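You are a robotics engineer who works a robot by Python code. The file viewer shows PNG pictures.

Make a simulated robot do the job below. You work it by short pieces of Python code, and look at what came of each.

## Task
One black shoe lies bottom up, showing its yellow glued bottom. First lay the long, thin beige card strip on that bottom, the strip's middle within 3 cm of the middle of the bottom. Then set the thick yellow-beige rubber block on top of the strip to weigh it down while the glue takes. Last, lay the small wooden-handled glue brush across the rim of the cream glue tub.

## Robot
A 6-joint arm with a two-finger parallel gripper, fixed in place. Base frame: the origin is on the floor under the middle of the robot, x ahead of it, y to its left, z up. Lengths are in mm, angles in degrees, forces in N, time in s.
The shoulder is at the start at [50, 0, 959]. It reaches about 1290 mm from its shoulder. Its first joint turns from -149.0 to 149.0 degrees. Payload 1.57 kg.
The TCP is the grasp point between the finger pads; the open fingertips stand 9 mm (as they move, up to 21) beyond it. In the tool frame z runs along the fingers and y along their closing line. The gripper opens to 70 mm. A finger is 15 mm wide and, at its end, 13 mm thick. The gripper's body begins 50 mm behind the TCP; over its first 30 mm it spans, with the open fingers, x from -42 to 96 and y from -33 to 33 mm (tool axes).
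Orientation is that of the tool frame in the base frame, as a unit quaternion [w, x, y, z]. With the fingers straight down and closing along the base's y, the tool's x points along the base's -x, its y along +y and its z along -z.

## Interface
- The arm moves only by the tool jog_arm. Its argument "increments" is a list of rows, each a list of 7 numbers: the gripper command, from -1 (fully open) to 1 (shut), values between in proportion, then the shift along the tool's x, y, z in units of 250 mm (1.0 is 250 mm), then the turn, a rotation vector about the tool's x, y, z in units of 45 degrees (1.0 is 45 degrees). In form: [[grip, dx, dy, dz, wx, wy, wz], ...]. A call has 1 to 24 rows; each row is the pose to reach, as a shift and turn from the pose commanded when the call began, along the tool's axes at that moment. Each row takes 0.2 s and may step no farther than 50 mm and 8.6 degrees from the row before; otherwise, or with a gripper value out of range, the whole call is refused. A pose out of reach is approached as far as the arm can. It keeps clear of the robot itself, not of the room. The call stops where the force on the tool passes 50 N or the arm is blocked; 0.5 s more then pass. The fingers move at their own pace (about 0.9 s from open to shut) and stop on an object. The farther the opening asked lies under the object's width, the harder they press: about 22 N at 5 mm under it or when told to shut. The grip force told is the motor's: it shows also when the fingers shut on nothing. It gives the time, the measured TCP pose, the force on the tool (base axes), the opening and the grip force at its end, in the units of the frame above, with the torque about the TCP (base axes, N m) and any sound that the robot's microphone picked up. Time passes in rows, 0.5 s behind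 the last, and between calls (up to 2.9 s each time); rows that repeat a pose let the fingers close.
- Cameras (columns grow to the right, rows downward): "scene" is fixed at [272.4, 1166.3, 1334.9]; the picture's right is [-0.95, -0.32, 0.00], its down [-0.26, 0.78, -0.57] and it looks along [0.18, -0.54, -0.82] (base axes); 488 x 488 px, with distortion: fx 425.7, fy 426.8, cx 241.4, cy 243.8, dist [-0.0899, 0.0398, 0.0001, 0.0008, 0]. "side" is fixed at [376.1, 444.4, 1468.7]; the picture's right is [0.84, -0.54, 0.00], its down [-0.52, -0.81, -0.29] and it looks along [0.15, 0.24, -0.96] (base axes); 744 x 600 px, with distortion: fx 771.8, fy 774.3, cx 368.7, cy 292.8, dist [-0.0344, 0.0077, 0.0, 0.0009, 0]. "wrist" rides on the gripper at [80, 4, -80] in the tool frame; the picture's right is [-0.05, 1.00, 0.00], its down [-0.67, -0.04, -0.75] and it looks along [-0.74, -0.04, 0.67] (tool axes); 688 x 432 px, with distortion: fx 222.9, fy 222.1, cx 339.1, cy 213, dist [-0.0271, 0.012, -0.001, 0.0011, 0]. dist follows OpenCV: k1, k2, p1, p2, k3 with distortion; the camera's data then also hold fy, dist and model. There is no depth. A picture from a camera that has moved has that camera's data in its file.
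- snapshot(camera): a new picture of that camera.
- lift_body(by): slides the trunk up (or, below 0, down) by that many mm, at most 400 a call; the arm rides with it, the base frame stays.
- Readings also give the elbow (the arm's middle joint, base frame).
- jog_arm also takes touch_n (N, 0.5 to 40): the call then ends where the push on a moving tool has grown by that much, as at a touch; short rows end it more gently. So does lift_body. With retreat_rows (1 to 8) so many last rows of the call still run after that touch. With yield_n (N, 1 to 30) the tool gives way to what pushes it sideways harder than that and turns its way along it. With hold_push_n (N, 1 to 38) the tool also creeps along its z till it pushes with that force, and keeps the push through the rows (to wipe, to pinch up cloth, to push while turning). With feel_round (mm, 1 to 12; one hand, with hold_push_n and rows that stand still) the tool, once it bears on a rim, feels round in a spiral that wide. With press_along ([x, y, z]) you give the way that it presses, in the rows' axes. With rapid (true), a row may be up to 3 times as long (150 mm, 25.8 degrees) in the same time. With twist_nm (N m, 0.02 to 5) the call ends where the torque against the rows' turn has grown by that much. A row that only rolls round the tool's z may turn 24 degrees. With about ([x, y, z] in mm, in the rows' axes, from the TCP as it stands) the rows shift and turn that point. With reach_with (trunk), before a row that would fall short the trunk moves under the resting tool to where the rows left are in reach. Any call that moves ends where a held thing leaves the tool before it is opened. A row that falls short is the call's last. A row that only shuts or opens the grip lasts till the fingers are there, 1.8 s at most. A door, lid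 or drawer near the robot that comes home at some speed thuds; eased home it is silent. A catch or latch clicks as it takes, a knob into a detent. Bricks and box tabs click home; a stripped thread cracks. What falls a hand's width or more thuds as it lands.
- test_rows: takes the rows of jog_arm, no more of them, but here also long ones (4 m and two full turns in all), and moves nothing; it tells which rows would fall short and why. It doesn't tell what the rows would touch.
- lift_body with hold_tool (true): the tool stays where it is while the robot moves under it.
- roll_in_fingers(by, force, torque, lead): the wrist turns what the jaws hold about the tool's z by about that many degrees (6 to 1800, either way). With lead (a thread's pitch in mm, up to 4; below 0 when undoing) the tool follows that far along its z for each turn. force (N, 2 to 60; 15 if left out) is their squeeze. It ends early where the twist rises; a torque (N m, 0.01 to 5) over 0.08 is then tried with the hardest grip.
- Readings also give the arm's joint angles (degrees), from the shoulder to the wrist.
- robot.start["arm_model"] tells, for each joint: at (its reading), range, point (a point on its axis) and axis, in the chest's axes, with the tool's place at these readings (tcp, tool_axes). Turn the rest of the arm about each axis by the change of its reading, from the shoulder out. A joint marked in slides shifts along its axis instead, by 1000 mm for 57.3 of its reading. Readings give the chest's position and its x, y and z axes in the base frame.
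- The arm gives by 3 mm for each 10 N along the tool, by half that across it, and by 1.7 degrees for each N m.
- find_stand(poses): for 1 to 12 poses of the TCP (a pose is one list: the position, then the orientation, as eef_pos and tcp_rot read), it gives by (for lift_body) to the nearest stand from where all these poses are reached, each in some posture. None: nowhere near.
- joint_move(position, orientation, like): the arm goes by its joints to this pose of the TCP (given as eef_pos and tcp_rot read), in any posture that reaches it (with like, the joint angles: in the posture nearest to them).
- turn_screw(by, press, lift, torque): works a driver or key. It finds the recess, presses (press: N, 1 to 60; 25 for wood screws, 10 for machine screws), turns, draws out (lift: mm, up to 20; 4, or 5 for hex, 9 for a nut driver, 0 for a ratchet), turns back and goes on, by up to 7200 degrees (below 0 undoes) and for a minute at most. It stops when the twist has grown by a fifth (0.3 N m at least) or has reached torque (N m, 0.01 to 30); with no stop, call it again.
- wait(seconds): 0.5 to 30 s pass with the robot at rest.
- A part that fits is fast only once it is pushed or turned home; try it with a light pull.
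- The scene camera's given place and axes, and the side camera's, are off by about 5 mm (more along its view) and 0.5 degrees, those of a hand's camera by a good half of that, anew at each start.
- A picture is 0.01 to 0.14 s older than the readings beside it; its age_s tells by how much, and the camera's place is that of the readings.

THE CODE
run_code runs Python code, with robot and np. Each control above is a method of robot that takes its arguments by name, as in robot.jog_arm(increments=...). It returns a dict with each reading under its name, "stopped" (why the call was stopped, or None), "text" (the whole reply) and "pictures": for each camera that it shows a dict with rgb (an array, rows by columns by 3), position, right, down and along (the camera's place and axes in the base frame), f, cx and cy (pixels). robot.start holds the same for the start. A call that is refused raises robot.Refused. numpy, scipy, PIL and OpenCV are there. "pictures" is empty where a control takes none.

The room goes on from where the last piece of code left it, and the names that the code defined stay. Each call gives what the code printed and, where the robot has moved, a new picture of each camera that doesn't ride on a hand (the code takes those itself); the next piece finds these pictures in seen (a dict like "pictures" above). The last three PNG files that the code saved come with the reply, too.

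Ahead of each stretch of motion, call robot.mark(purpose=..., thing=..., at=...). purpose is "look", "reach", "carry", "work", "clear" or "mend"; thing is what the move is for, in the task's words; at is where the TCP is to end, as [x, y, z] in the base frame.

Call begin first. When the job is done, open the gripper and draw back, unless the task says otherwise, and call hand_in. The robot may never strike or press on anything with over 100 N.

Request:
begin()

```text
The code runs in /workdir/runs/start0.
clock: 0.0
eef_pos: [477.9, 431.4, 771.5]
tcp_rot: [0.0, 0.0, 1.0, 0.0]
contact_force: [-0.1, 0.7, -0.8]
wrist_torque: [0.03, 0.01, -0.01]
opening: 69.8
gripper_force: 0.0
joint angles: [-45.3, 0.0, 3.7, 3.7, 0.0, -89.9, 45.2]
elbow: [406.4, 359.5, 960.3]
trunk travel left (down, up): [-454.0, 516.0]
chest position: [-0.0, -0.3, 958.8]
chest axes: [[1.0, 0.0004, 0.0], [-0.0004, 1.0, -0.0001], [0.0, 0.0001, 1.0]]
at 0 s; pictures: scene, side
```

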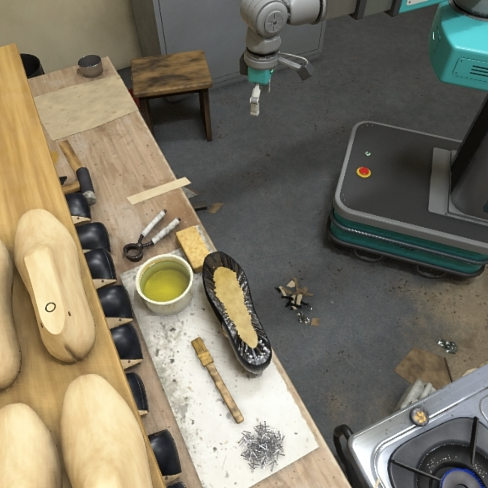

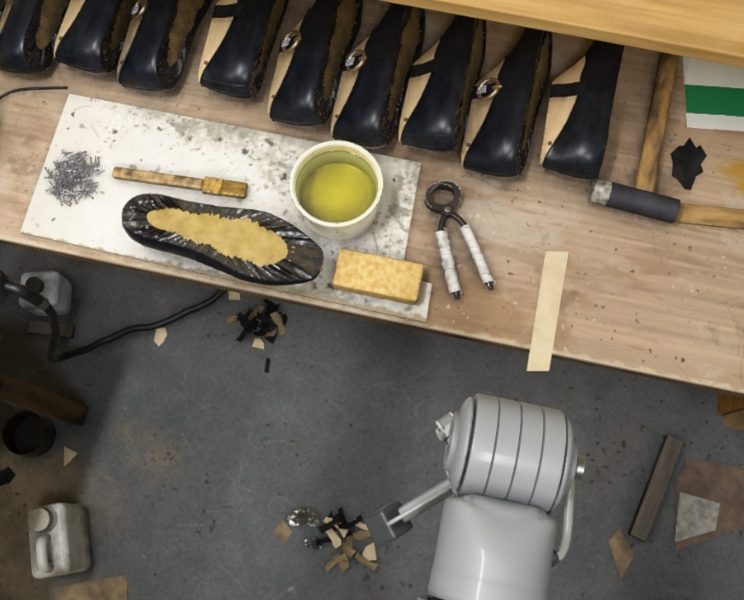

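```python
import numpy as np, cv2
from PIL import Image
s=robot.start
print({k:(v if k not in('pictures',) else None) for k,v in s.items()})
for k,p in s['pictures'].items():
    print(k,{a:b for a,b in p.items() if a!='rgb'})
w=robot.snapshot(camera='wrist')
print(w['text'])
p=w['pictures']['wrist']; print({a:b for a,b in p.items() if a!='rgb'})
Image.fromarray(p['rgb']).resize((1376,864),Image.LANCZOS).save('w0.png')
Image.fromarray(s['pictures']['side']['rgb']).resize((1488,1200),Image.LANCZOS).save('side0.png')
Image.fromarray(s['pictures']['scene']['rgb']).resize((1464,1464),Image.LANCZOS).save('scene0.png')
```

```text
{'stopped': None, 'text': 'clock: 0.0\neef_pos: [477.9, 431.4, 771.5]\ntcp_rot: [0.0, 0.0, 1.0, 0.0]\ncontact_force: [-0.1, 0.7, -0.8]\nwrist_torque: [0.03, 0.01, -0.01]\nopening: 69.8\ngripper_force: 0.0\njoint angles: [-45.3, 0.0, 3.7, 3.7, 0.0, -89.9, 45.2]\nelbow: [406.4, 359.5, 960.3]\ntrunk travel left (down, up): [-454.0, 516.0]\nchest position: [-0.0, -0.3, 958.8]\nchest axes: [[1.0, 0.0004, 0.0], [-0.0004, 1.0, -0.0001], [0.0, 0.0001, 1.0]]', 'clock': 0.0, 'eef_pos': [477.9, 431.4, 771.5], 'tcp_rot': [0.0, 0.0, 1.0, 0.0], 'contact_force': [-0.1, 0.7, -0.8], 'wrist_torque': [0.03, 0.01, -0.01], 'opening': 69.8, 'gripper_force': 0.0, 'joint angles': [-45.3, 0.0, 3.7, 3.7, 0.0, -89.9, 45.2], 'elbow': [406.4, 359.5, 960.3], 'trunk travel left (down, up)': [-454.0, 516.0], 'chest position': [-0.0, -0.3, 958.8], 'chest axes': [[1.0, 0.0004, 0.0], [-0.0004, 1.0, -0.0001], [0.0, 0.0001, 1.0]], 'pictures': None, 'arm_model': {'at': [-45.25, 0.0, 3.66, 3.66, -0.01, -89.94, 45.23], 'range': [[-147.0, 147.0], [0.0, 0.0], [0.0, 18.0], [0.0, 18.0], [-164.0, 164.0], [-115.0, 115.0], [-172.0, 172.0]], 'point': [[50.0, 0.0, -109.8], [50.0, -0.1, 0.2], [348.3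, 300.9, 0.2], [407.3, 360.5, 0.2], [407.3, 360.5, 0.2], [477.7, 431.5, 0.2], [477.8, 431.5, -64.8]], 'axis': [[0.0, 0.0001, -1.0], [0.0, 0.0, 0.0], [0.704, 0.7103, 0.0001], [0.704, 0.7103, 0.0001], [0.704, 0.7103, 0.0001], [0.7102, -0.704, 0.0001], [0.0009, 0.0007, -1.0]], 'slides': [False, False, True, True, False, False, False], 'tcp': [477.9, 431.6, -185.9], 'tool_axes': [[-1.0, -0.0004, -0.0009], [-0.0004, 1.0, 0.0007], [0.0009, 0.0007, -1.0]]}}
scene {'position': array([ 272.4, 1166.3, 1334.9]), 'right': array([-0.9474, -0.3201,  0.    ]), 'down': array([-0.2631,  0.7786, -0.5697]), 'along': array([ 0.1824, -0.5397, -0.8218]), 'f': 425.7, 'cx': 241.4, 'cy': 243.8, 'fy': 426.8, 'dist': array([-0.0899,  0.0398,  0.0001,  0.0008,  0.    ]), 'model': 'radial', 'age_s': 0.074}
wrist {'position': array([398.5, 437.7, 852.6]), 'right': array([ 5.070e-02,  9.987e-01, -1.000e-04]), 'down': array([ 0.665 , -0.0338,  0.7461]), 'along': array([ 0.7451, -0.0379, -0.6659]), 'f': 222.9, 'cx': 339.1, 'cy': 213.0, 'fy': 222.1, 'dist': array([-0.0271,  0.012 , -0.001 ,  0.0011,  0.    ]), 'model': 'radial', 'age_s': 0.028}
side {'position': array([ 376.1,  444.4, 1468.7]), 'right': array([ 0.8416, -0.5401,  0.    ]), 'down': array([-0.5177, -0.8066, -0.2853]), 'along': array([ 0.1541,  0.2401, -0.9585]), 'f': 771.8, 'cx': 368.7, 'cy': 292.8, 'fy': 774.3, 'dist': array([-0.0344,  0.0077,  0.    ,  0.0009,  0.    ]), 'model': 'radial', 'age_s': 0.075}
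taken
{'position': array([398.5, 437.7, 852.6]), 'right': array([ 5.070e-02,  9.987e-01, -1.000e-04]), 'down': array([ 0.665 , -0.0338,  0.7461]), 'along': array([ 0.7451, -0.0379, -0.6659]), 'f': 222.9, 'cx': 339.1, 'cy': 213.0, 'fy': 222.1, 'dist': array([-0.0271,  0.012 , -0.001 ,  0.0011,  0.    ]), 'model': 'radial', 'age_s': 0.028}
at 0 s; pictures: w0.png, side0.png, scene0.png
```

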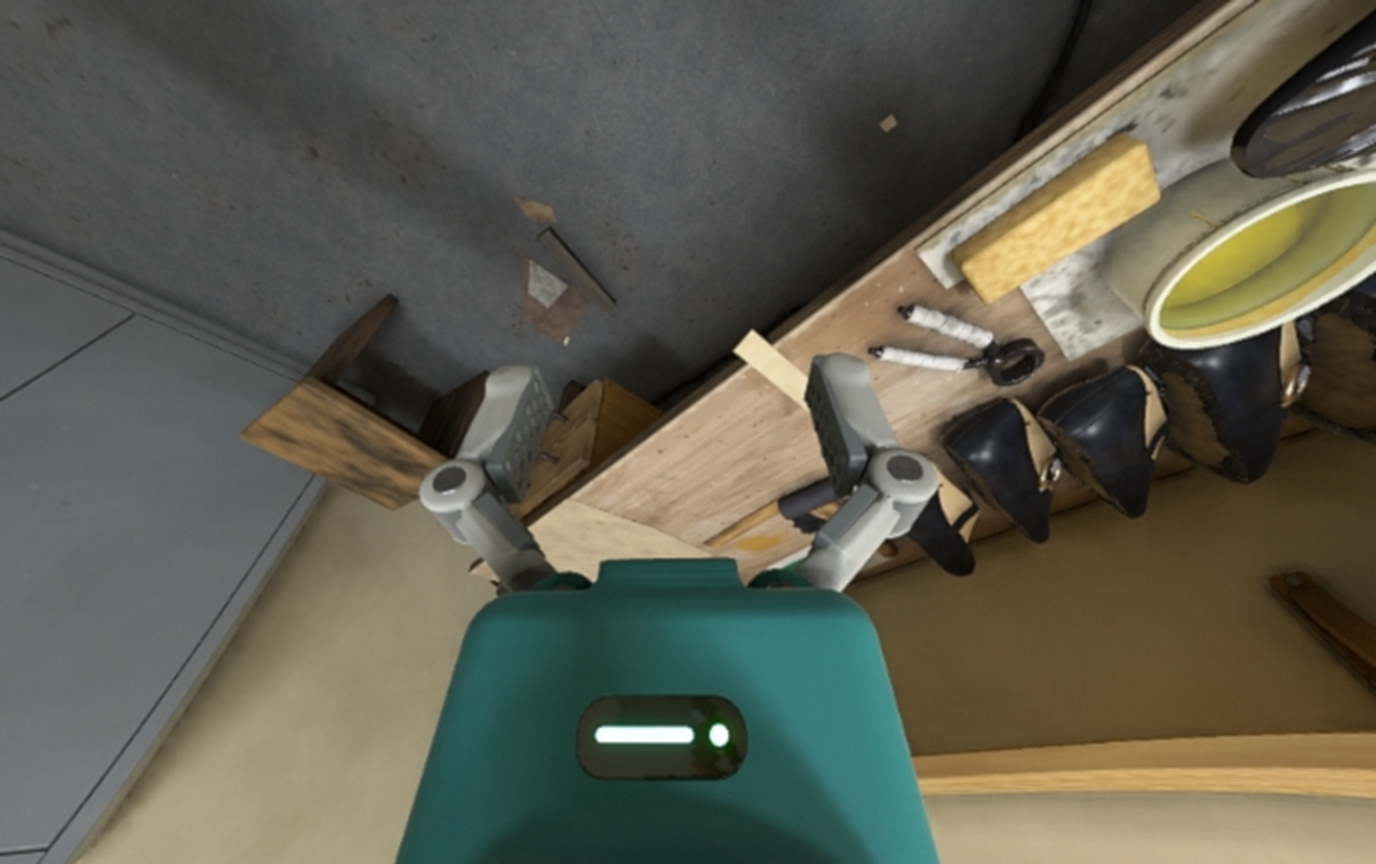

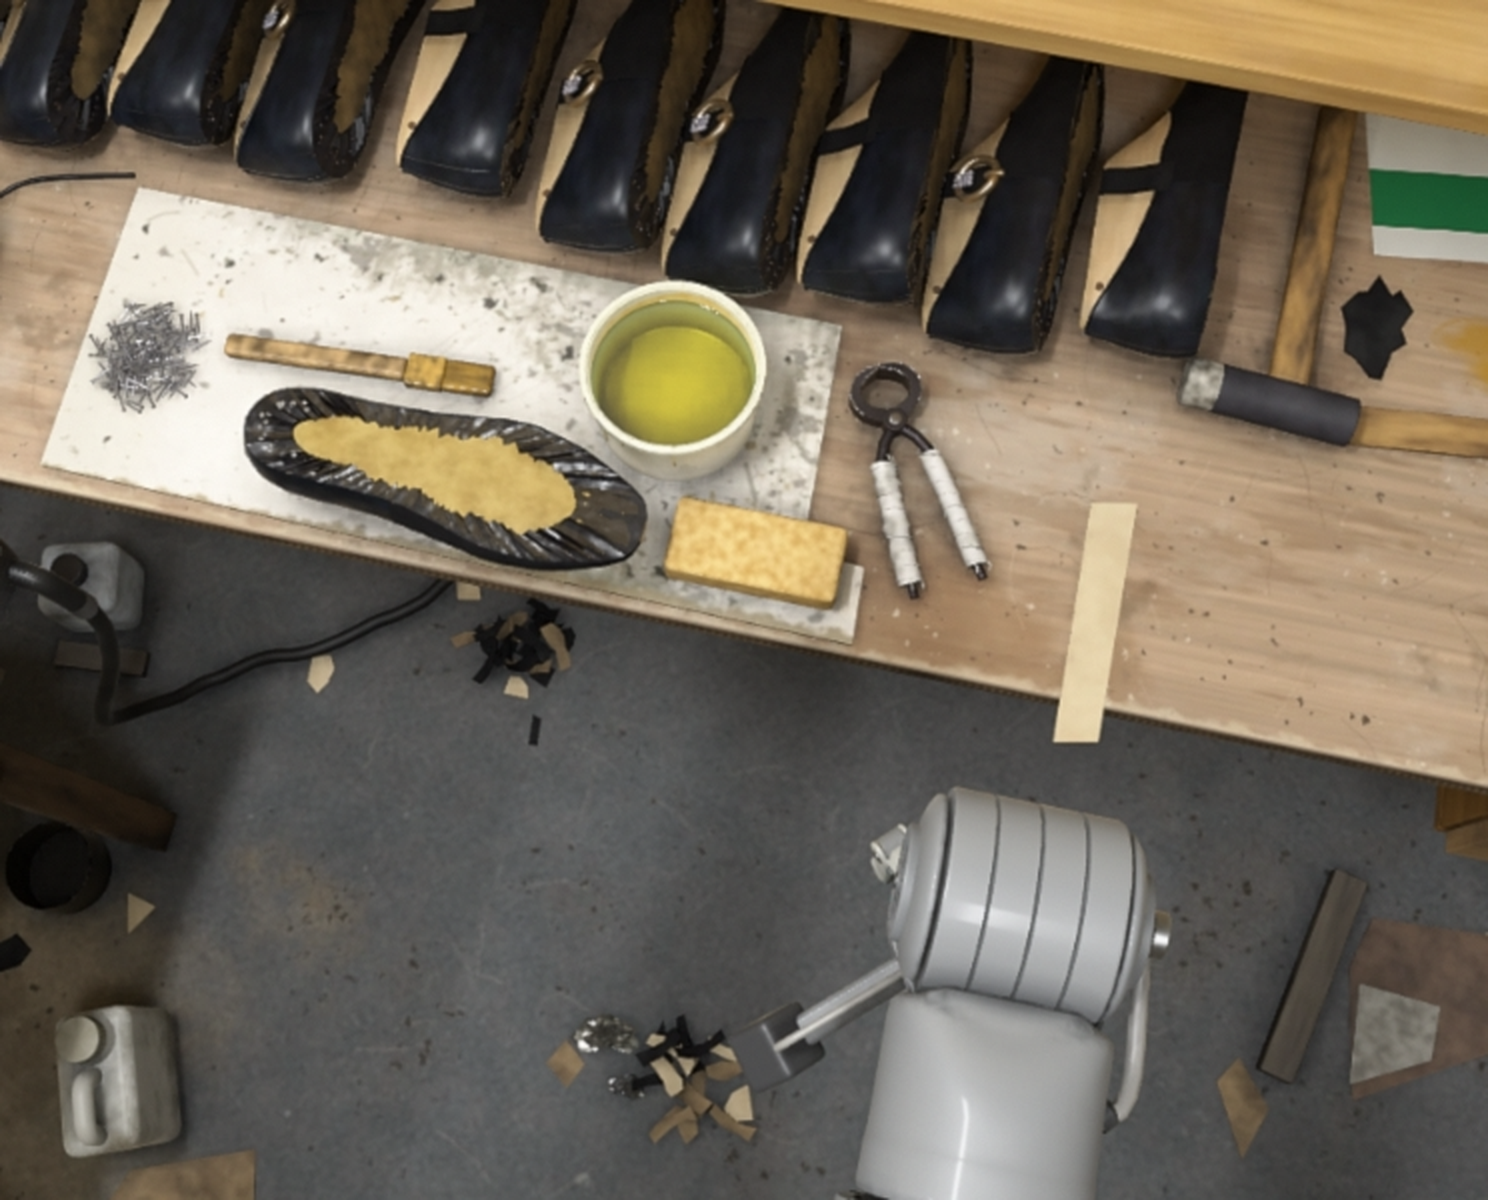

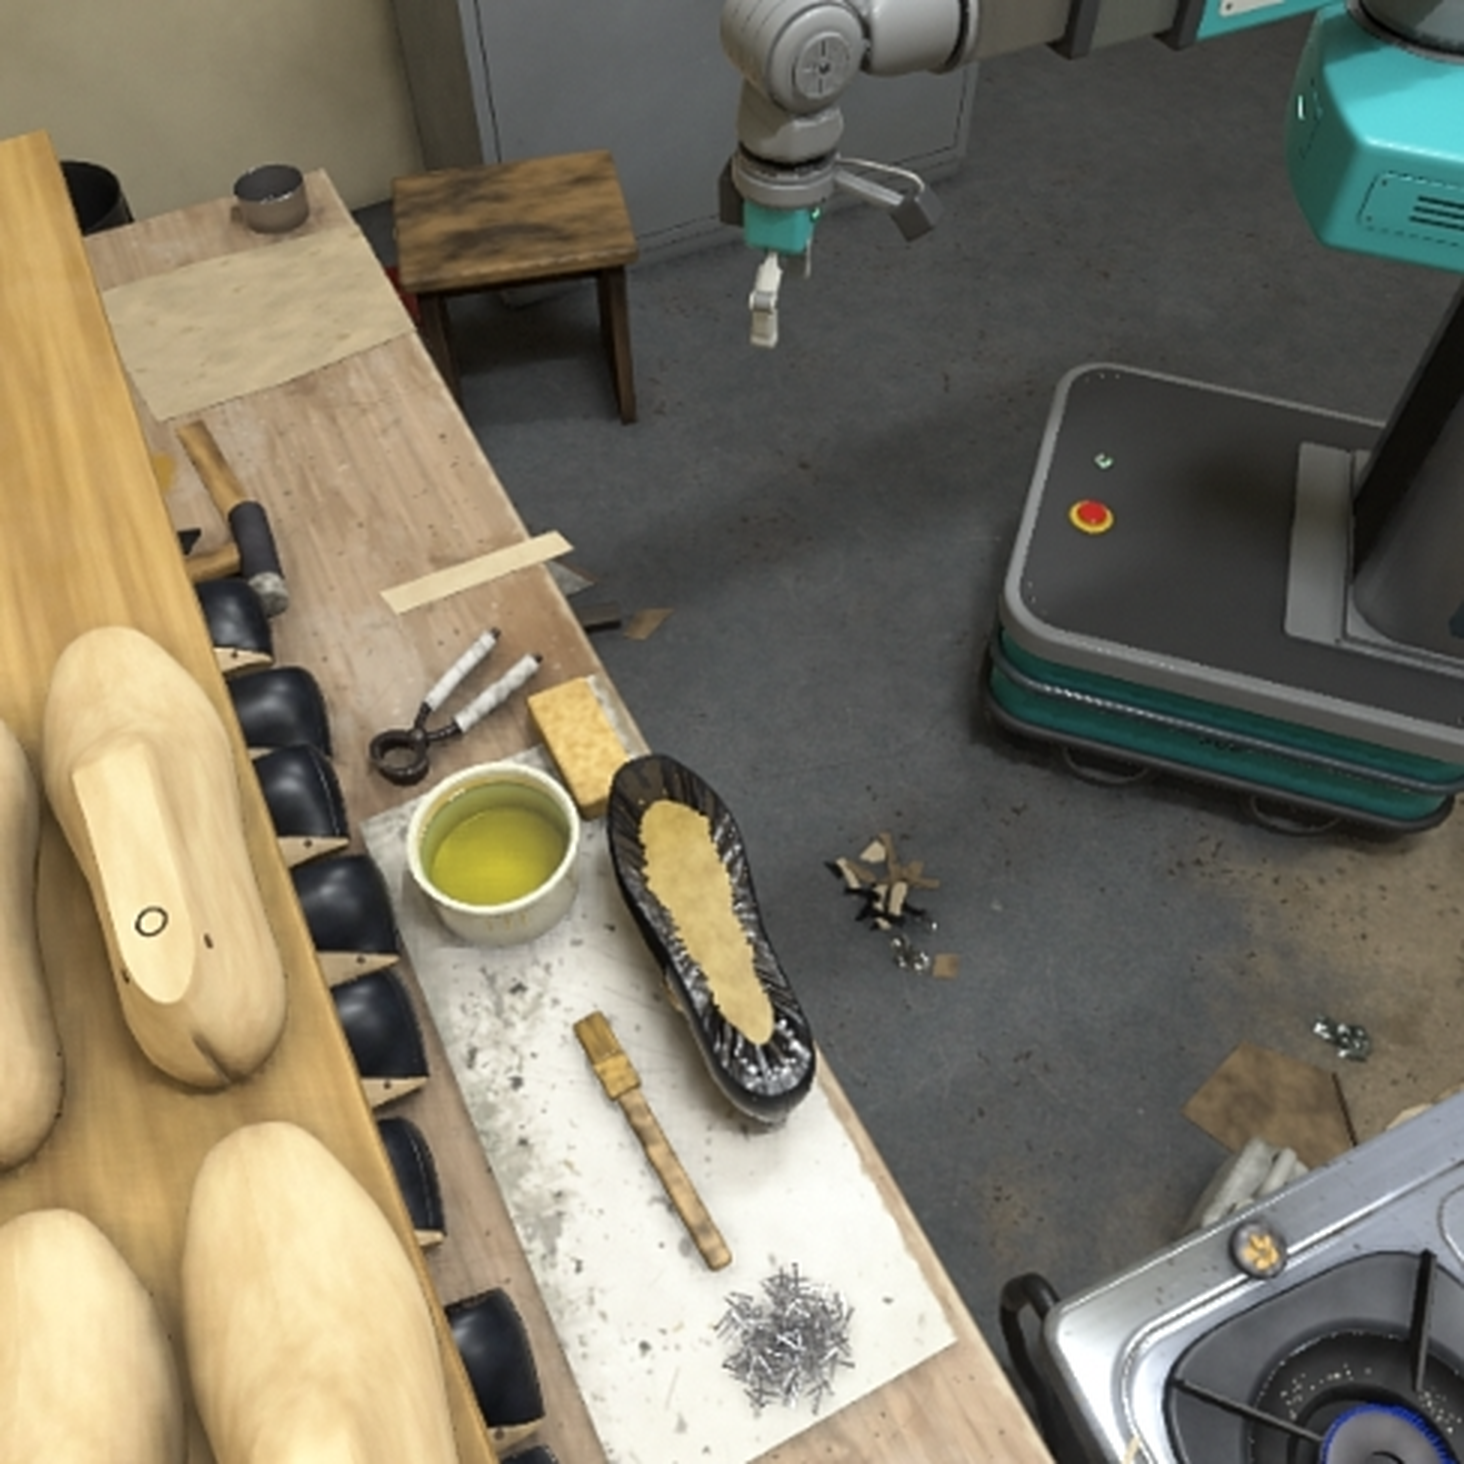

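```python
from scipy.spatial.transform import Rotation as Rot
from PIL import ImageDraw
P0={'scene':s['pictures']['scene'],'side':s['pictures']['side'],'wrist':w['pictures']['wrist']}
def Kd(p):
    return np.array([[p['f'],0,p['cx']],[0,p['fy'],p['cy']],[0,0,1.]]),np.array(p['dist'],float)
def ray(p,uv):
    K,d=Kd(p)
    n=cv2.undistortPointsIter(np.array(uv,float).reshape(1,1,2),K,d,None,None,(cv2.TERM_CRITERIA_COUNT|cv2.TERM_CRITERIA_EPS,100,1e-10)).ravel()
    v=n[0]*np.array(p['right'])+n[1]*np.array(p['down'])+np.array(p['along'])
    return np.array(p['position'],float),v/np.linalg.norm(v)
def proj(p,X):
    X=np.atleast_2d(np.array(X,float))-p['position']
    R=np.array([p['right'],p['down'],p['along']])
    c=X@R.T
    K,d=Kd(p)
    uv,_=cv2.projectPoints(c,np.zeros(3),np.zeros(3),K,d)
    return uv.reshape(-1,2)
def tri(*obs):
    A=np.zeros((3,3));b=np.zeros(3);rs=[]
    for p,uv in obs:
        o,v=ray(p,uv);M=np.eye(3)-np.outer(v,v);A+=M;b+=M@o;rs.append((o,M))
    X=np.linalg.solve(A,b)
    return X.round(1),[round(float(np.linalg.norm(M@(X-o))),1) for o,M in rs]
def onz(p,uv,z):
    o,v=ray(p,uv);return o+v*(z-o[2])/v[2]
def crop(p,box,sc,name,pts=None,grid=10):
    x0,y0,x1,y1=box
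    im=Image.fromarray(p['rgb']).crop(box).resize(((x1-x0)*sc,(y1-y0)*sc),Image.BICUBIC)
    d=ImageDraw.Draw(im)
    if grid:
        for x in range((x0//grid+1)*grid,x1,grid):
            X=(x-x0+.5)*sc; d.line([X,0,X,8],fill=(255,0,0)); d.text((X+2,8),str(x),fill=(255,0,0))
            for y in range((y0//grid+1)*grid,y1,grid):
                Y=(y-y0+.5)*sc; d.ellipse([X-1,Y-1,X+1,Y+1],fill=(255,0,0))
        for y in range((y0//grid+1)*grid,y1,grid):
            Y=(y-y0+.5)*sc; d.line([0,Y,8,Y],fill=(255,0,0)); d.text((10,Y-5),str(y),fill=(255,0,0))
    if pts is not None:
        for u,v in pts:
            X=(u-x0+.5)*sc;Y=(v-y0+.5)*sc
            d.ellipse([X-3,Y-3,X+3,Y+3],outline=(0,255,255))
    im.save(name)
crop(P0['side'],(410,170,610,390),6,'a.png')
crop(P0['scene'],(110,160,230,290),10,'b.png')
crop(P0['wrist'],(350,50,610,220),6,'c.png')
```

```text
at 0 s; pictures: a.png, b.png, c.png
```

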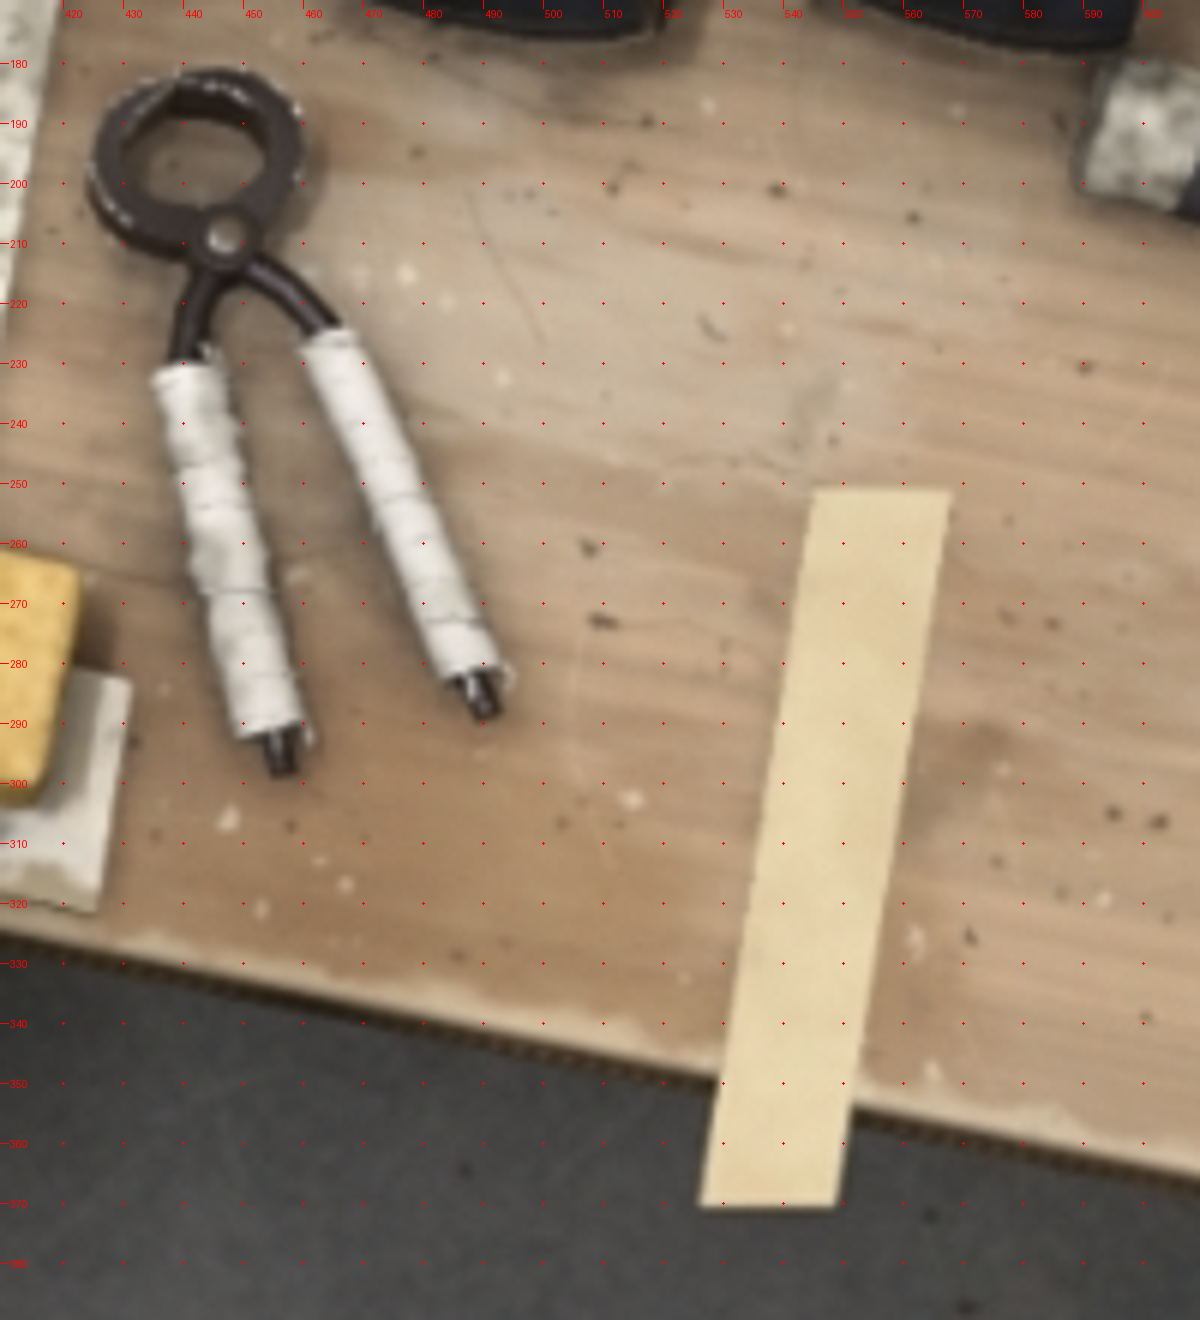

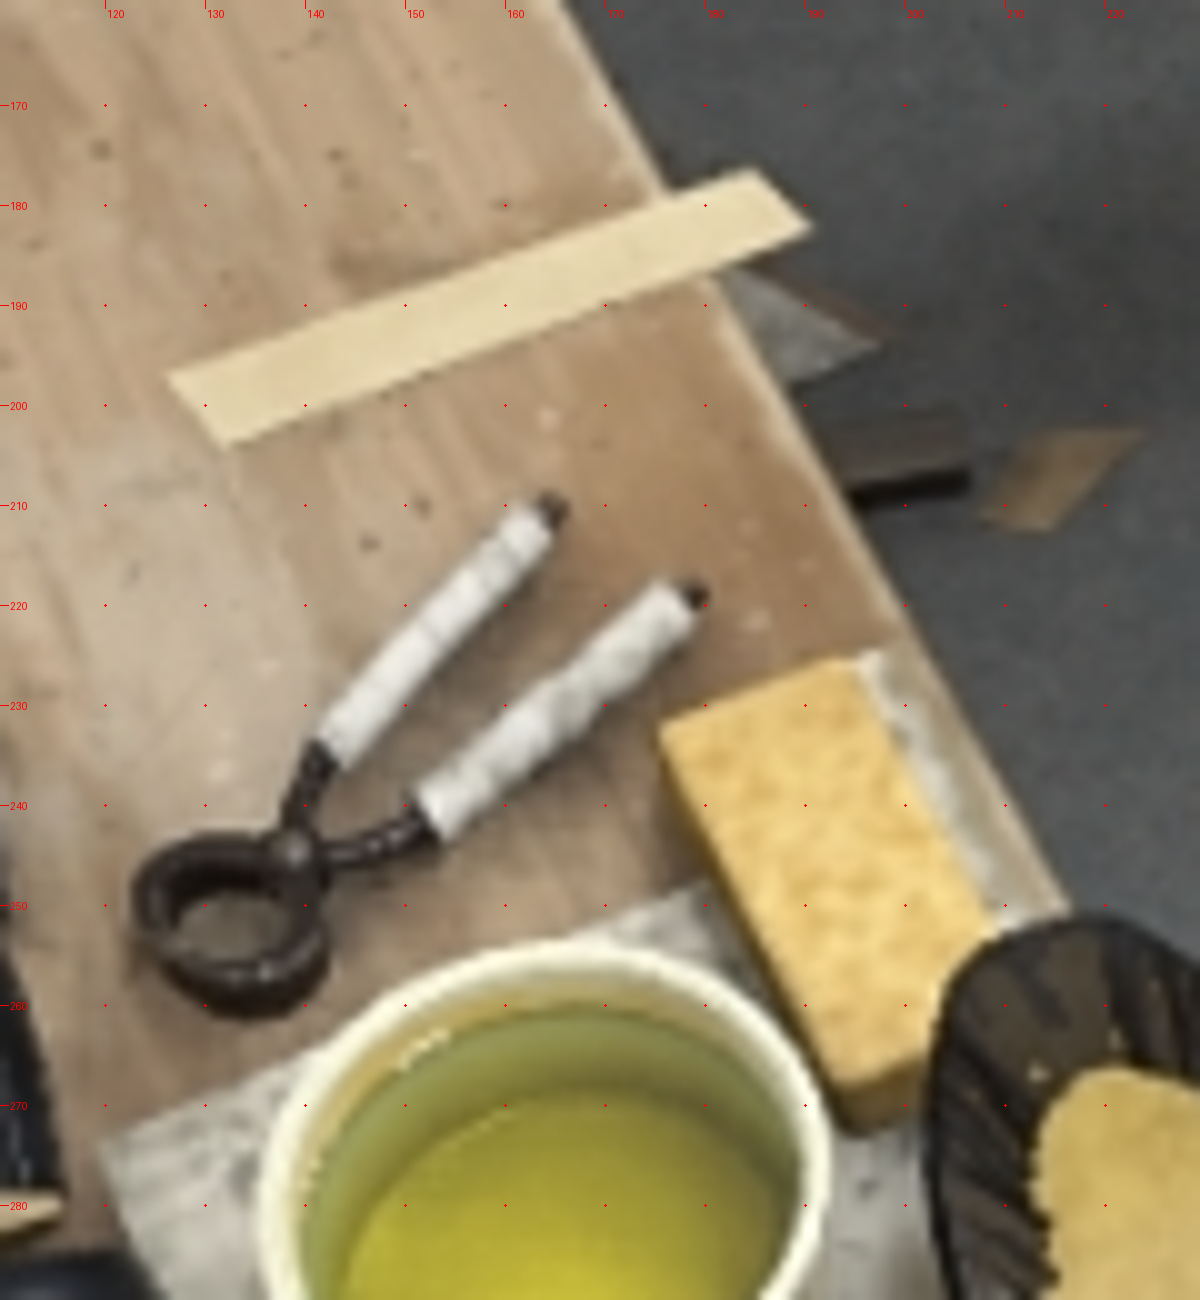

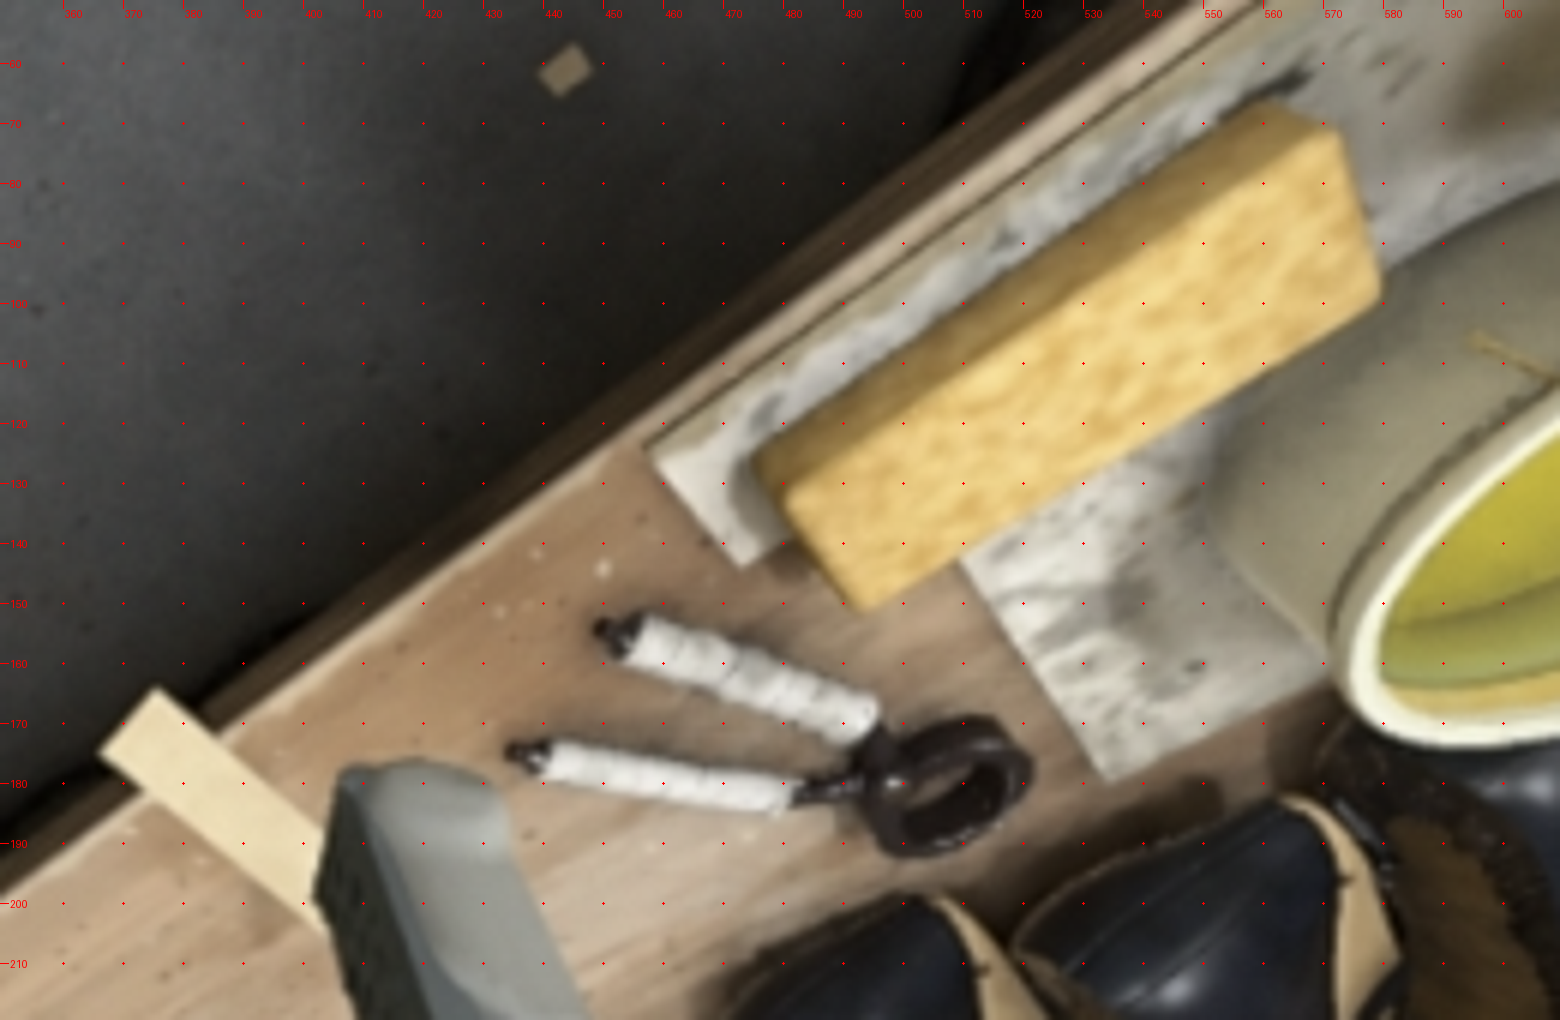

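```python
SI,SC,W0=P0['side'],P0['scene'],P0['wrist']
feat={
'stripNL':dict(side=(525.8,370.6),scene=(190.8,182.2),wrist=(375.6,163.6)),
'stripNR':dict(side=(548.9,370.6),scene=(184.8,176.2),wrist=(365.6,174.8)),
'stripFL':dict(side=(545.2,251.0),scene=(131.9,204.5)),
'stripFR':dict(side=(568.1,251.3),scene=(126.0,197.0)),
'sheetA':dict(side=(425.5,321.8),scene=(198.0,224.2),wrist=(456.8,124.0)),
'sheetB':dict(side=(431.6,282.8),wrist=(473.3,144.4)),
'sheetC':dict(side=(420.3,162.3),scene=(119.5,273.8),wrist=(534.5,180.3)),
'spot1':dict(side=(447.5,306.0),scene=(185.2,221.6),wrist=(450,144)),
'spot2':dict(side=(514.8,302.6),scene=(164.3,201.0)),
'plier1':dict(side=(456.5,297),scene=(179.2,219),wrist=(450,154.3)),
'plier2':dict(side=(490.3,287.3),scene=(164.8,210.2),wrist=(435.3,174.8)),
'blkFR':dict(side=(423,264),scene=(175.3,232.3),wrist=(492.5,152)),
}
for k,f in feat.items():
    print(k,tri(*[(P0[c],uv) for c,uv in f.items()]))
    if len(f)==3:
        print('    ',tri((SI,f['side']),(SC,f['scene'])),tri((SI,f['side']),(W0,f['wrist'])),tri((SC,f['scene']),(W0,f['wrist'])))
crop(SI,(100,130,440,330),5,'a.png')
crop(SC,(125,215,295,435),7,'b.png')
crop(W0,(530,0,688,190),7,'c.png')
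```

```text
stripNL (array([638.8, 491. , 522.2]), [0.5, 0.3, 0.4])
     (array([638.6, 491.3, 522.5]), [0.3, 0.3]) (array([638.2, 490.9, 523. ]), [0.4, 0.4]) (array([639.2, 490.7, 521.8]), [0.0, 0.0])
stripNR (array([663.3, 474.9, 521.1]), [0.9, 0.5, 1.3])
     (array([662.7, 475.7, 521.4]), [0.1, 0.1]) (array([662.4, 474.6, 523.2]), [1.0, 1.0]) (array([664. , 474.1, 520.3]), [0.8, 0.8])
stripFL (array([752.7, 605.3, 519.5]), [0.6, 0.6])
stripFR (array([777.5, 588.7, 520.7]), [0.3, 0.3])
sheetA (array([569.7, 611. , 521.7]), [1.5, 0.6, 1.1])
     (array([569.3, 611. , 521. ]), [0.9, 0.9]) (array([568. , 609.3, 526.2]), [0.8, 0.8]) (array([570.6, 611.2, 521.5]), [0.4, 0.4])
sheetB (array([602.7, 646.8, 529. ]), [1.2, 1.2])
sheetC (array([685.9, 796.6, 524.9]), [1.1, 2.5, 3.6])
     (array([684.6, 797.3, 523.5]), [0.6, 0.6]) (array([685.1, 794.2, 528.8]), [2.1, 2.1]) (array([686.7, 796.5, 524.7]), [3.0, 3.0])
spot1 (array([604.3, 612.5, 520.5]), [0.7, 1.3, 2.0])
     (array([603.4, 612.9, 520. ]), [0.3, 0.3]) (array([603.8, 611.5, 523.4]), [1.2, 1.2]) (array([604.8, 612.2, 520.2]), [1.6, 1.6])
spot2 (array([678.5, 570.1, 520.8]), [0.1, 0.1])
plier1 (array([618.7, 614.7, 528.1]), [0.7, 1.9, 2.5])
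     (array([617.7, 615.1, 527.3]), [0.6, 0.6]) (array([618.1, 613.4, 531.8]), [1.4, 1.4]) (array([619.1, 614.4, 527.8]), [2.2, 2.2])
plier2 (array([662.1, 601.6, 528.8]), [1.0, 1.2, 2.0])
     (array([661.2, 602.3, 528.7]), [0.3, 0.3]) (array([661.5, 600.8, 531.3]), [1.4, 1.4]) (array([662.8, 601.1, 528.3]), [1.6, 1.6])
blkFR (array([602.2, 668.5, 550.3]), [1.1, 1.8, 2.7])
     (array([600.9, 669.2, 550.2]), [0.5, 0.5]) (array([602.4, 667.6, 552.3]), [1.8, 1.8]) (array([602.8, 667.9, 549.9]), [2.2, 2.2])
at 0 s; pictures: a.png, b.png, c.png
```

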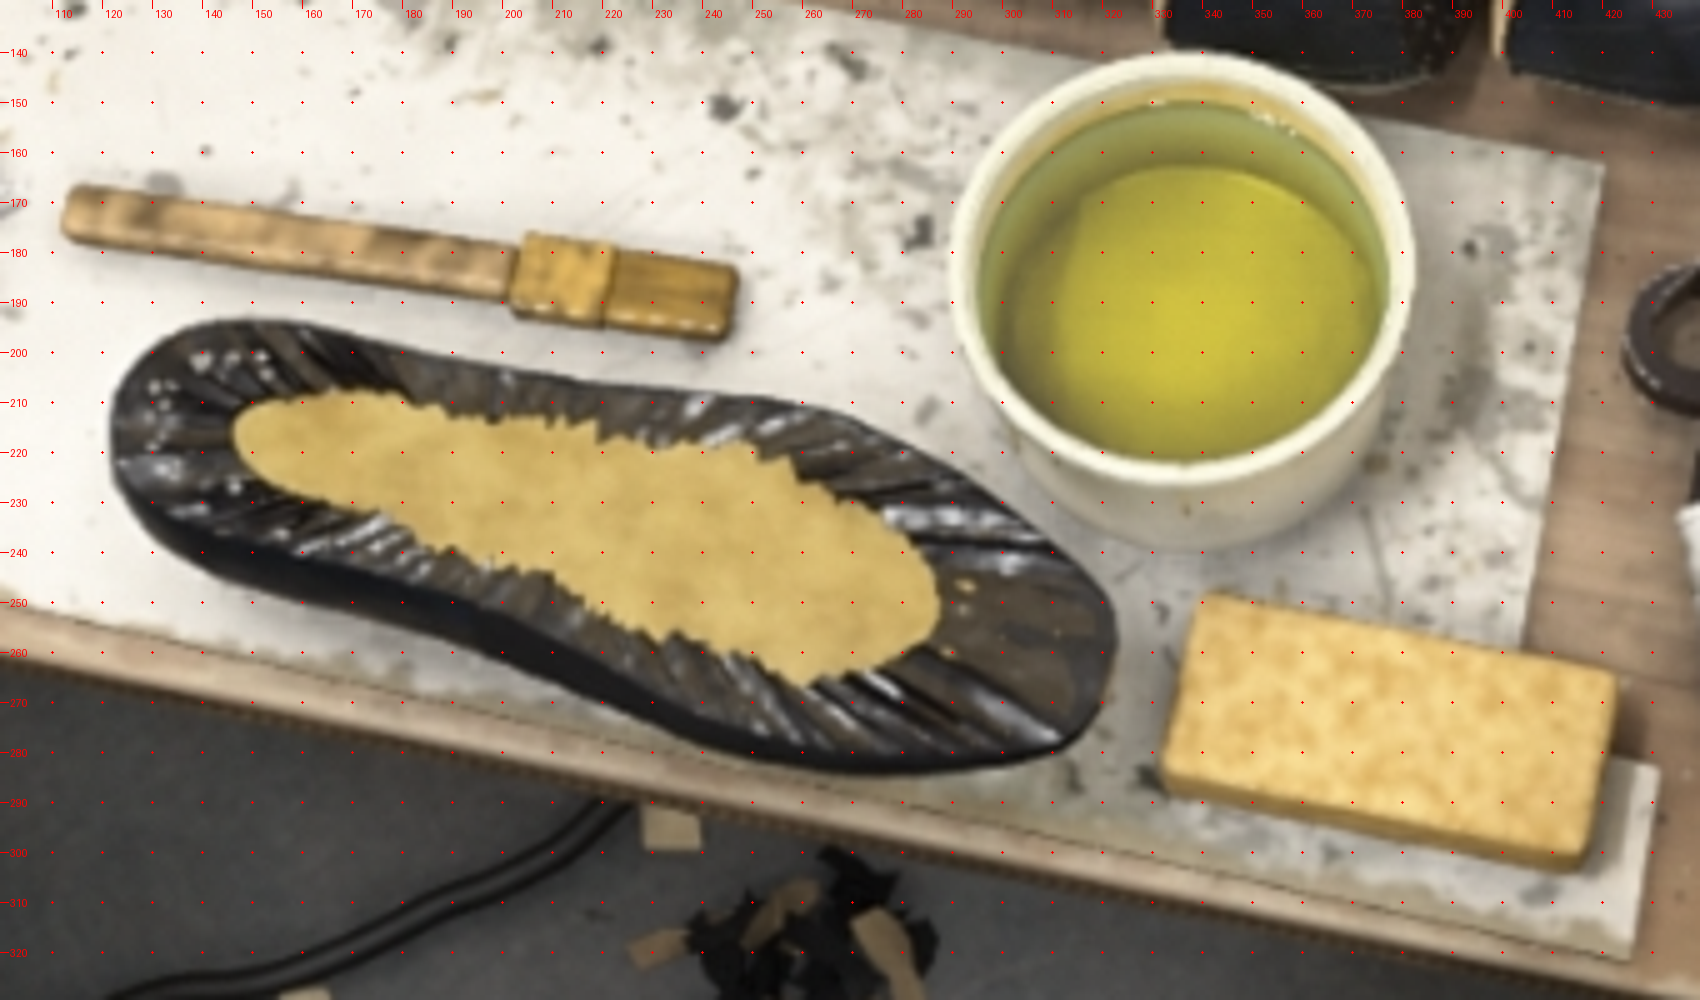

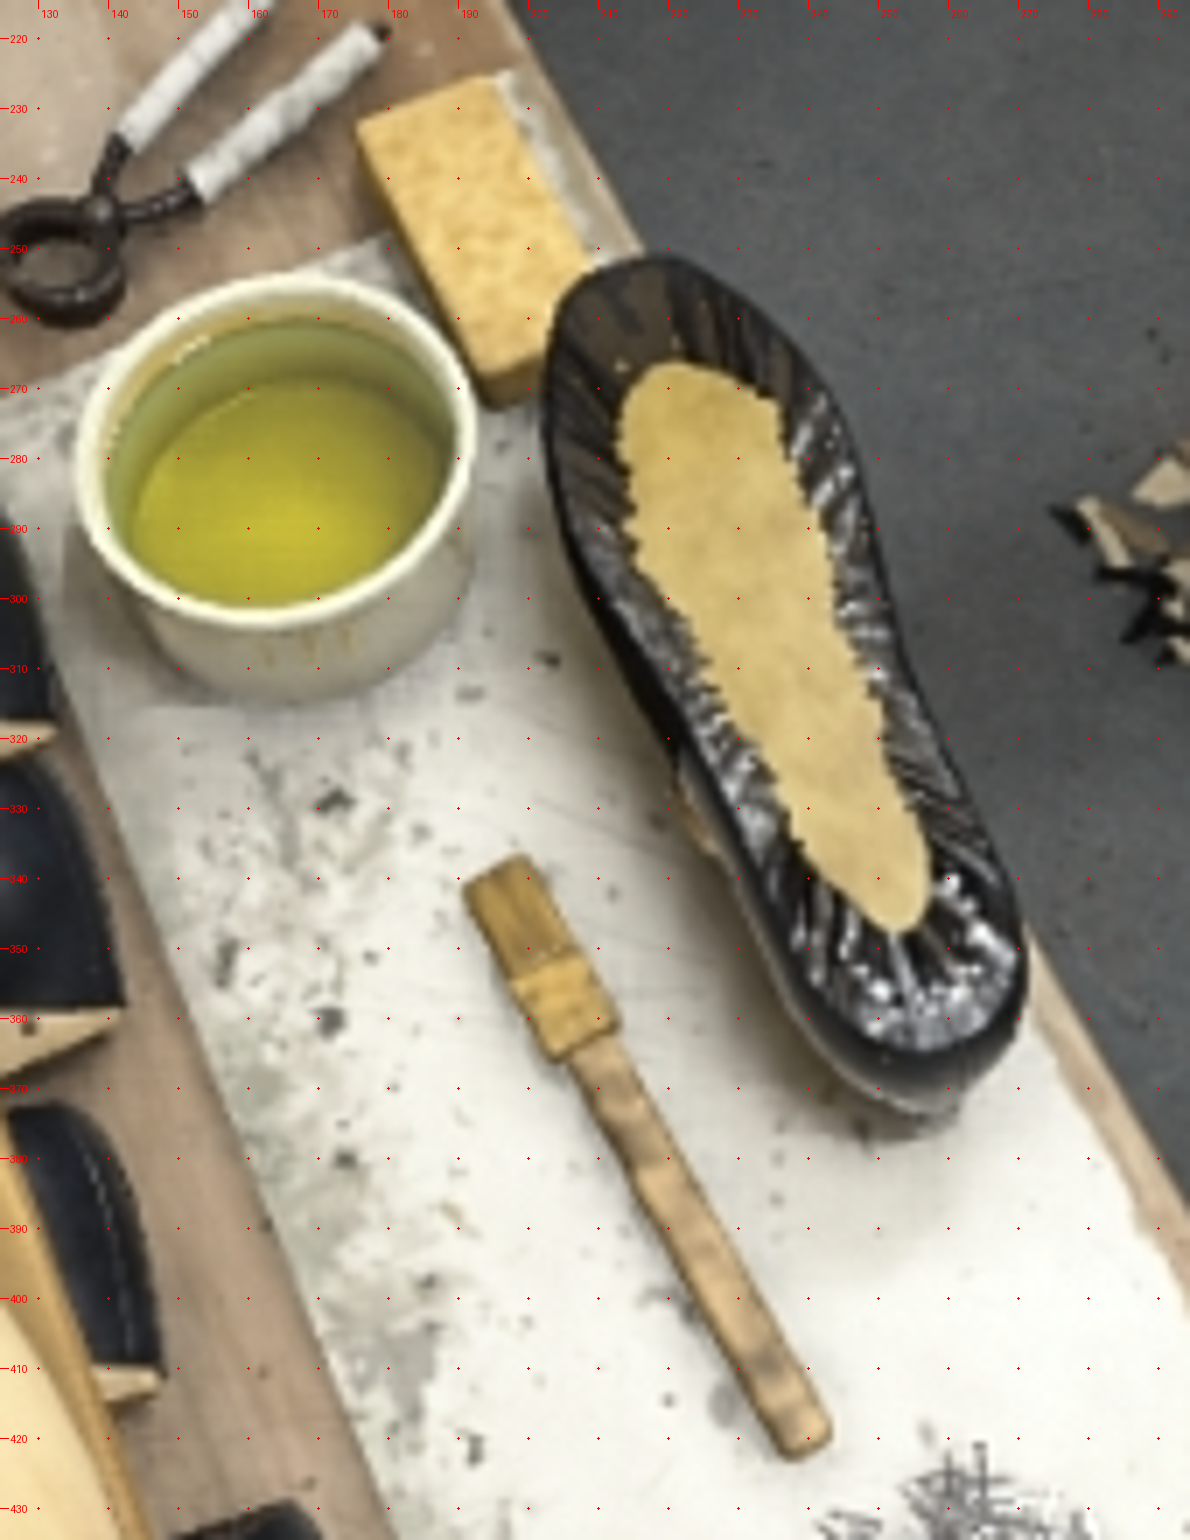

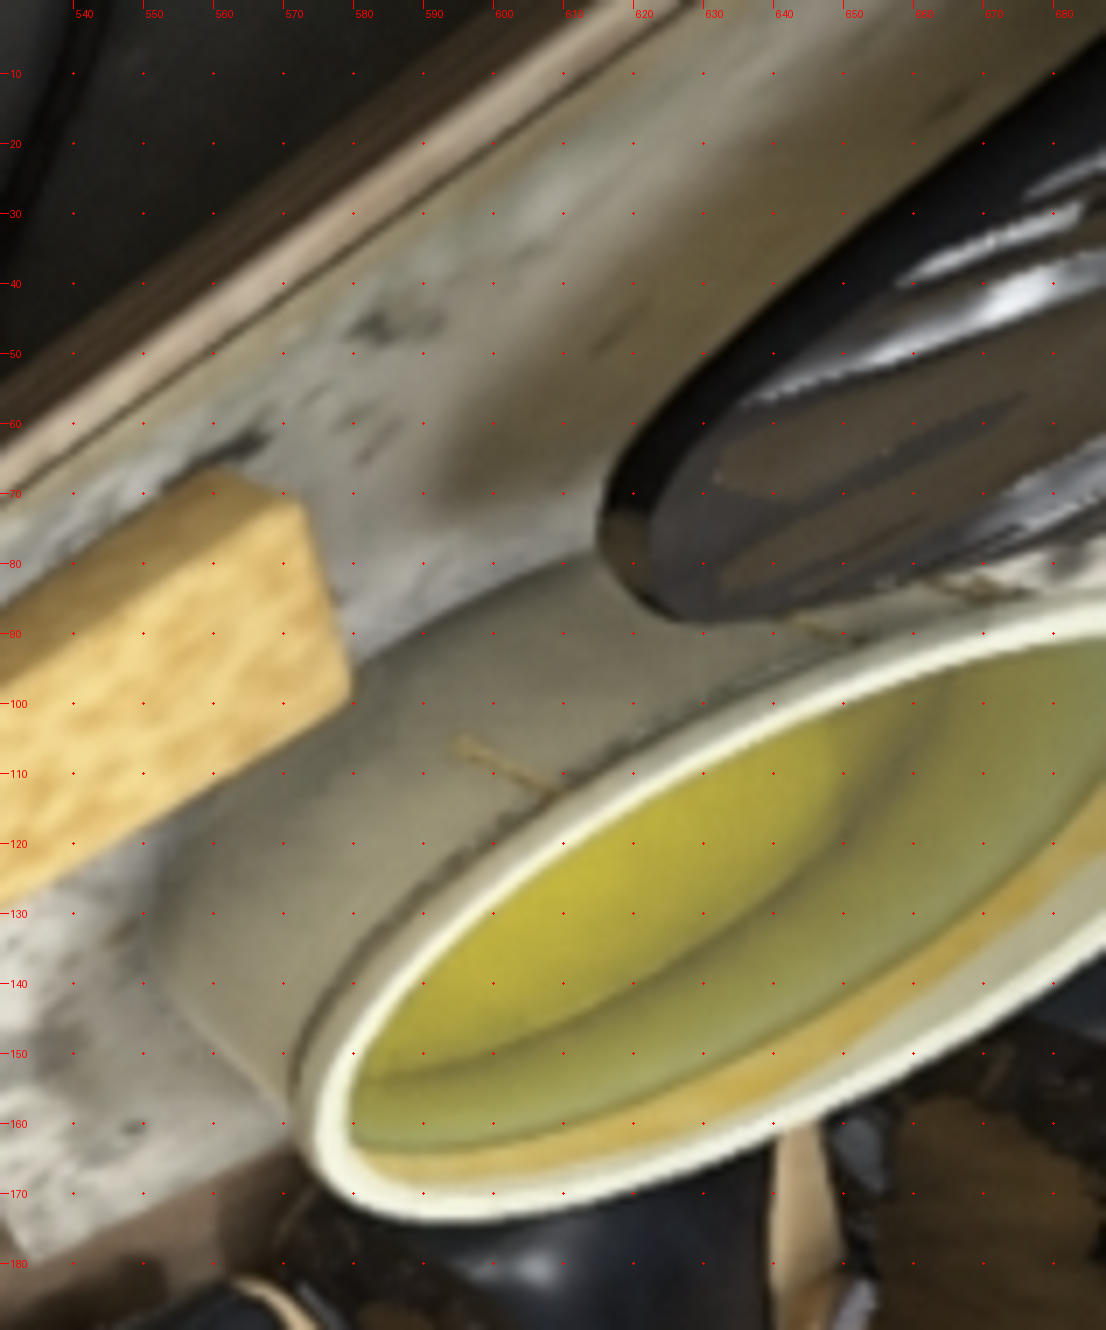

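```python
from scipy.optimize import least_squares
from scipy import ndimage as ndi
# bench edge
e=[onz(SI,uv,521) for uv in [(100,259.5),(200,279.5),(410,324.0),(500,343.2),(600,364)]]
e2=[onz(SC,uv,521) for uv in [(165.5,160),(175.8,178),(188,198.5),(203,226),(216,249.5),(295,399)]]
print(np.round(e,1),np.round(e2,1))
E=np.array(e+e2)[:,:2];m=E.mean(0);u_=np.linalg.svd(E-m)[2][0];u_*=np.sign(u_[1]);print(m,u_,np.degrees(np.arctan2(u_[1],u_[0])))
v_=np.array([u_[1],-u_[0]]);print('v',v_,(E-m)@v_, m@v_)
def contour(p,seed,thr,sc=6):
    im=cv2.resize(p['rgb'],None,fx=sc,fy=sc,interpolation=cv2.INTER_CUBIC).astype(float)
    msk=thr(im)
    lab,_=ndi.label(msk);l=lab[int((seed[1]+.5)*sc),int((seed[0]+.5)*sc)]
    mm=ndi.binary_fill_holes(lab==l).astype(np.uint8)
    c=max(cv2.findContours(mm,cv2.RETR_EXTERNAL,cv2.CHAIN_APPROX_NONE)[0],key=len)[:,0,:]
    return (c+.5)/sc-.5
yel=lambda im:(im[...,0]-im[...,2]>50)&(im[...,0]>130)
cS=contour(SI,(220,235),yel);cC=contour(SC,(232,300),yel)
print(len(cS),len(cC))
# fit a surface z(a,b) so that the two contours agree
from scipy.spatial import cKDTree
def rays(p,c): 
    return np.array([ray(p,x)[1] for x in c])
rS=rays(SI,cS[::4]);rC=rays(SC,cC[::2])
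def hit(o,r,zf):
    z=np.full(len(r),590.)
    for i in range(15):
        X=o+r*((z-o[2])/r[:,2])[:,None]; z=zf(X)
    return X
c0=np.array([415,820.]);ax=np.array([-.6,.8]);ax2=np.array([.8,.6])
def zf(q):
    def f(X):
        a=(X[:,:2]-c0)@ax/100;b=(X[:,:2]-c0)@ax2/100
        return q[0]+q[1]*a+q[2]*a*a+q[3]*a**3+q[4]*b
    return f
def res(q):
    A=hit(SI['position'],rS,zf(q));B=hit(SC['position'],rC,zf(q))
    return np.r_[cKDTree(B).query(A)[0],cKDTree(A).query(B)[0],q[2]*.1,q[3]*.1]
for z0 in(580,600,610):
    r=least_squares(res,[z0,0,0,0,0],diff_step=None,x_scale=1);print(r.x.round(1),np.sqrt(np.mean(r.fun**2)))
A=hit(SI['position'],rS,zf(r.x));B=hit(SC['position'],rC,zf(r.x))
import matplotlib;matplotlib.use('Agg');import matplotlib.pyplot as plt
fig,axs=plt.subplots(2,1,figsize=(12,9))
for X in(A,B):
    axs[0].plot((X[:,:2]-c0)@ax,(X[:,:2]-c0)@ax2,'.');axs[1].plot((X[:,:2]-c0)@ax,X[:,2],'.')
axs[0].axis('equal');axs[0].grid();axs[1].grid();fig.savefig('a.png')
```

```text
[[257.9 909.1 521. ]
 [354.9 814.4 521. ]
 [550.3 619.  521. ]
 [631.8 537.1 521. ]
 [721.8 447.7 521. ]] [[736.6 436.3 521. ]
 [682.7 488.7 521. ]
 [624.8 543.7 521. ]
 [556.9 612.2 521. ]
 [503.4 665.7 521. ]
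 [244.7 934.5 521. ]]
[533.2495975  637.12219525] [-0.70564345  0.70856709] 134.88155113344735
v [0.70856709 0.70564345] [-3.19756019 -1.29425709 -0.73268814 -0.71572378 -0.06280668  2.35469939
  1.1888274  -1.06975577 -0.8434307  -0.99227864  5.36497418] 827.4242199935329
1916 1110
[605.5  -3.7  -3.4   3.    1.5] 0.5869889469177467
[605.5  -3.7  -3.4   3.1   1.5] 0.5869913596758806
[605.5  -3.7  -3.4   3.    1.4] 0.5869901151205738
Traceback (most recent call last):
  File "code4", line 42, in <module>
    import matplotlib;matplotlib.use('Agg');import matplotlib.pyplot as plt
    ^^^^^^^^^^^^^^^^^
ModuleNotFoundError: No module named 'matplotlib'
at 0 s; pictures: none, as the robot has not moved
```

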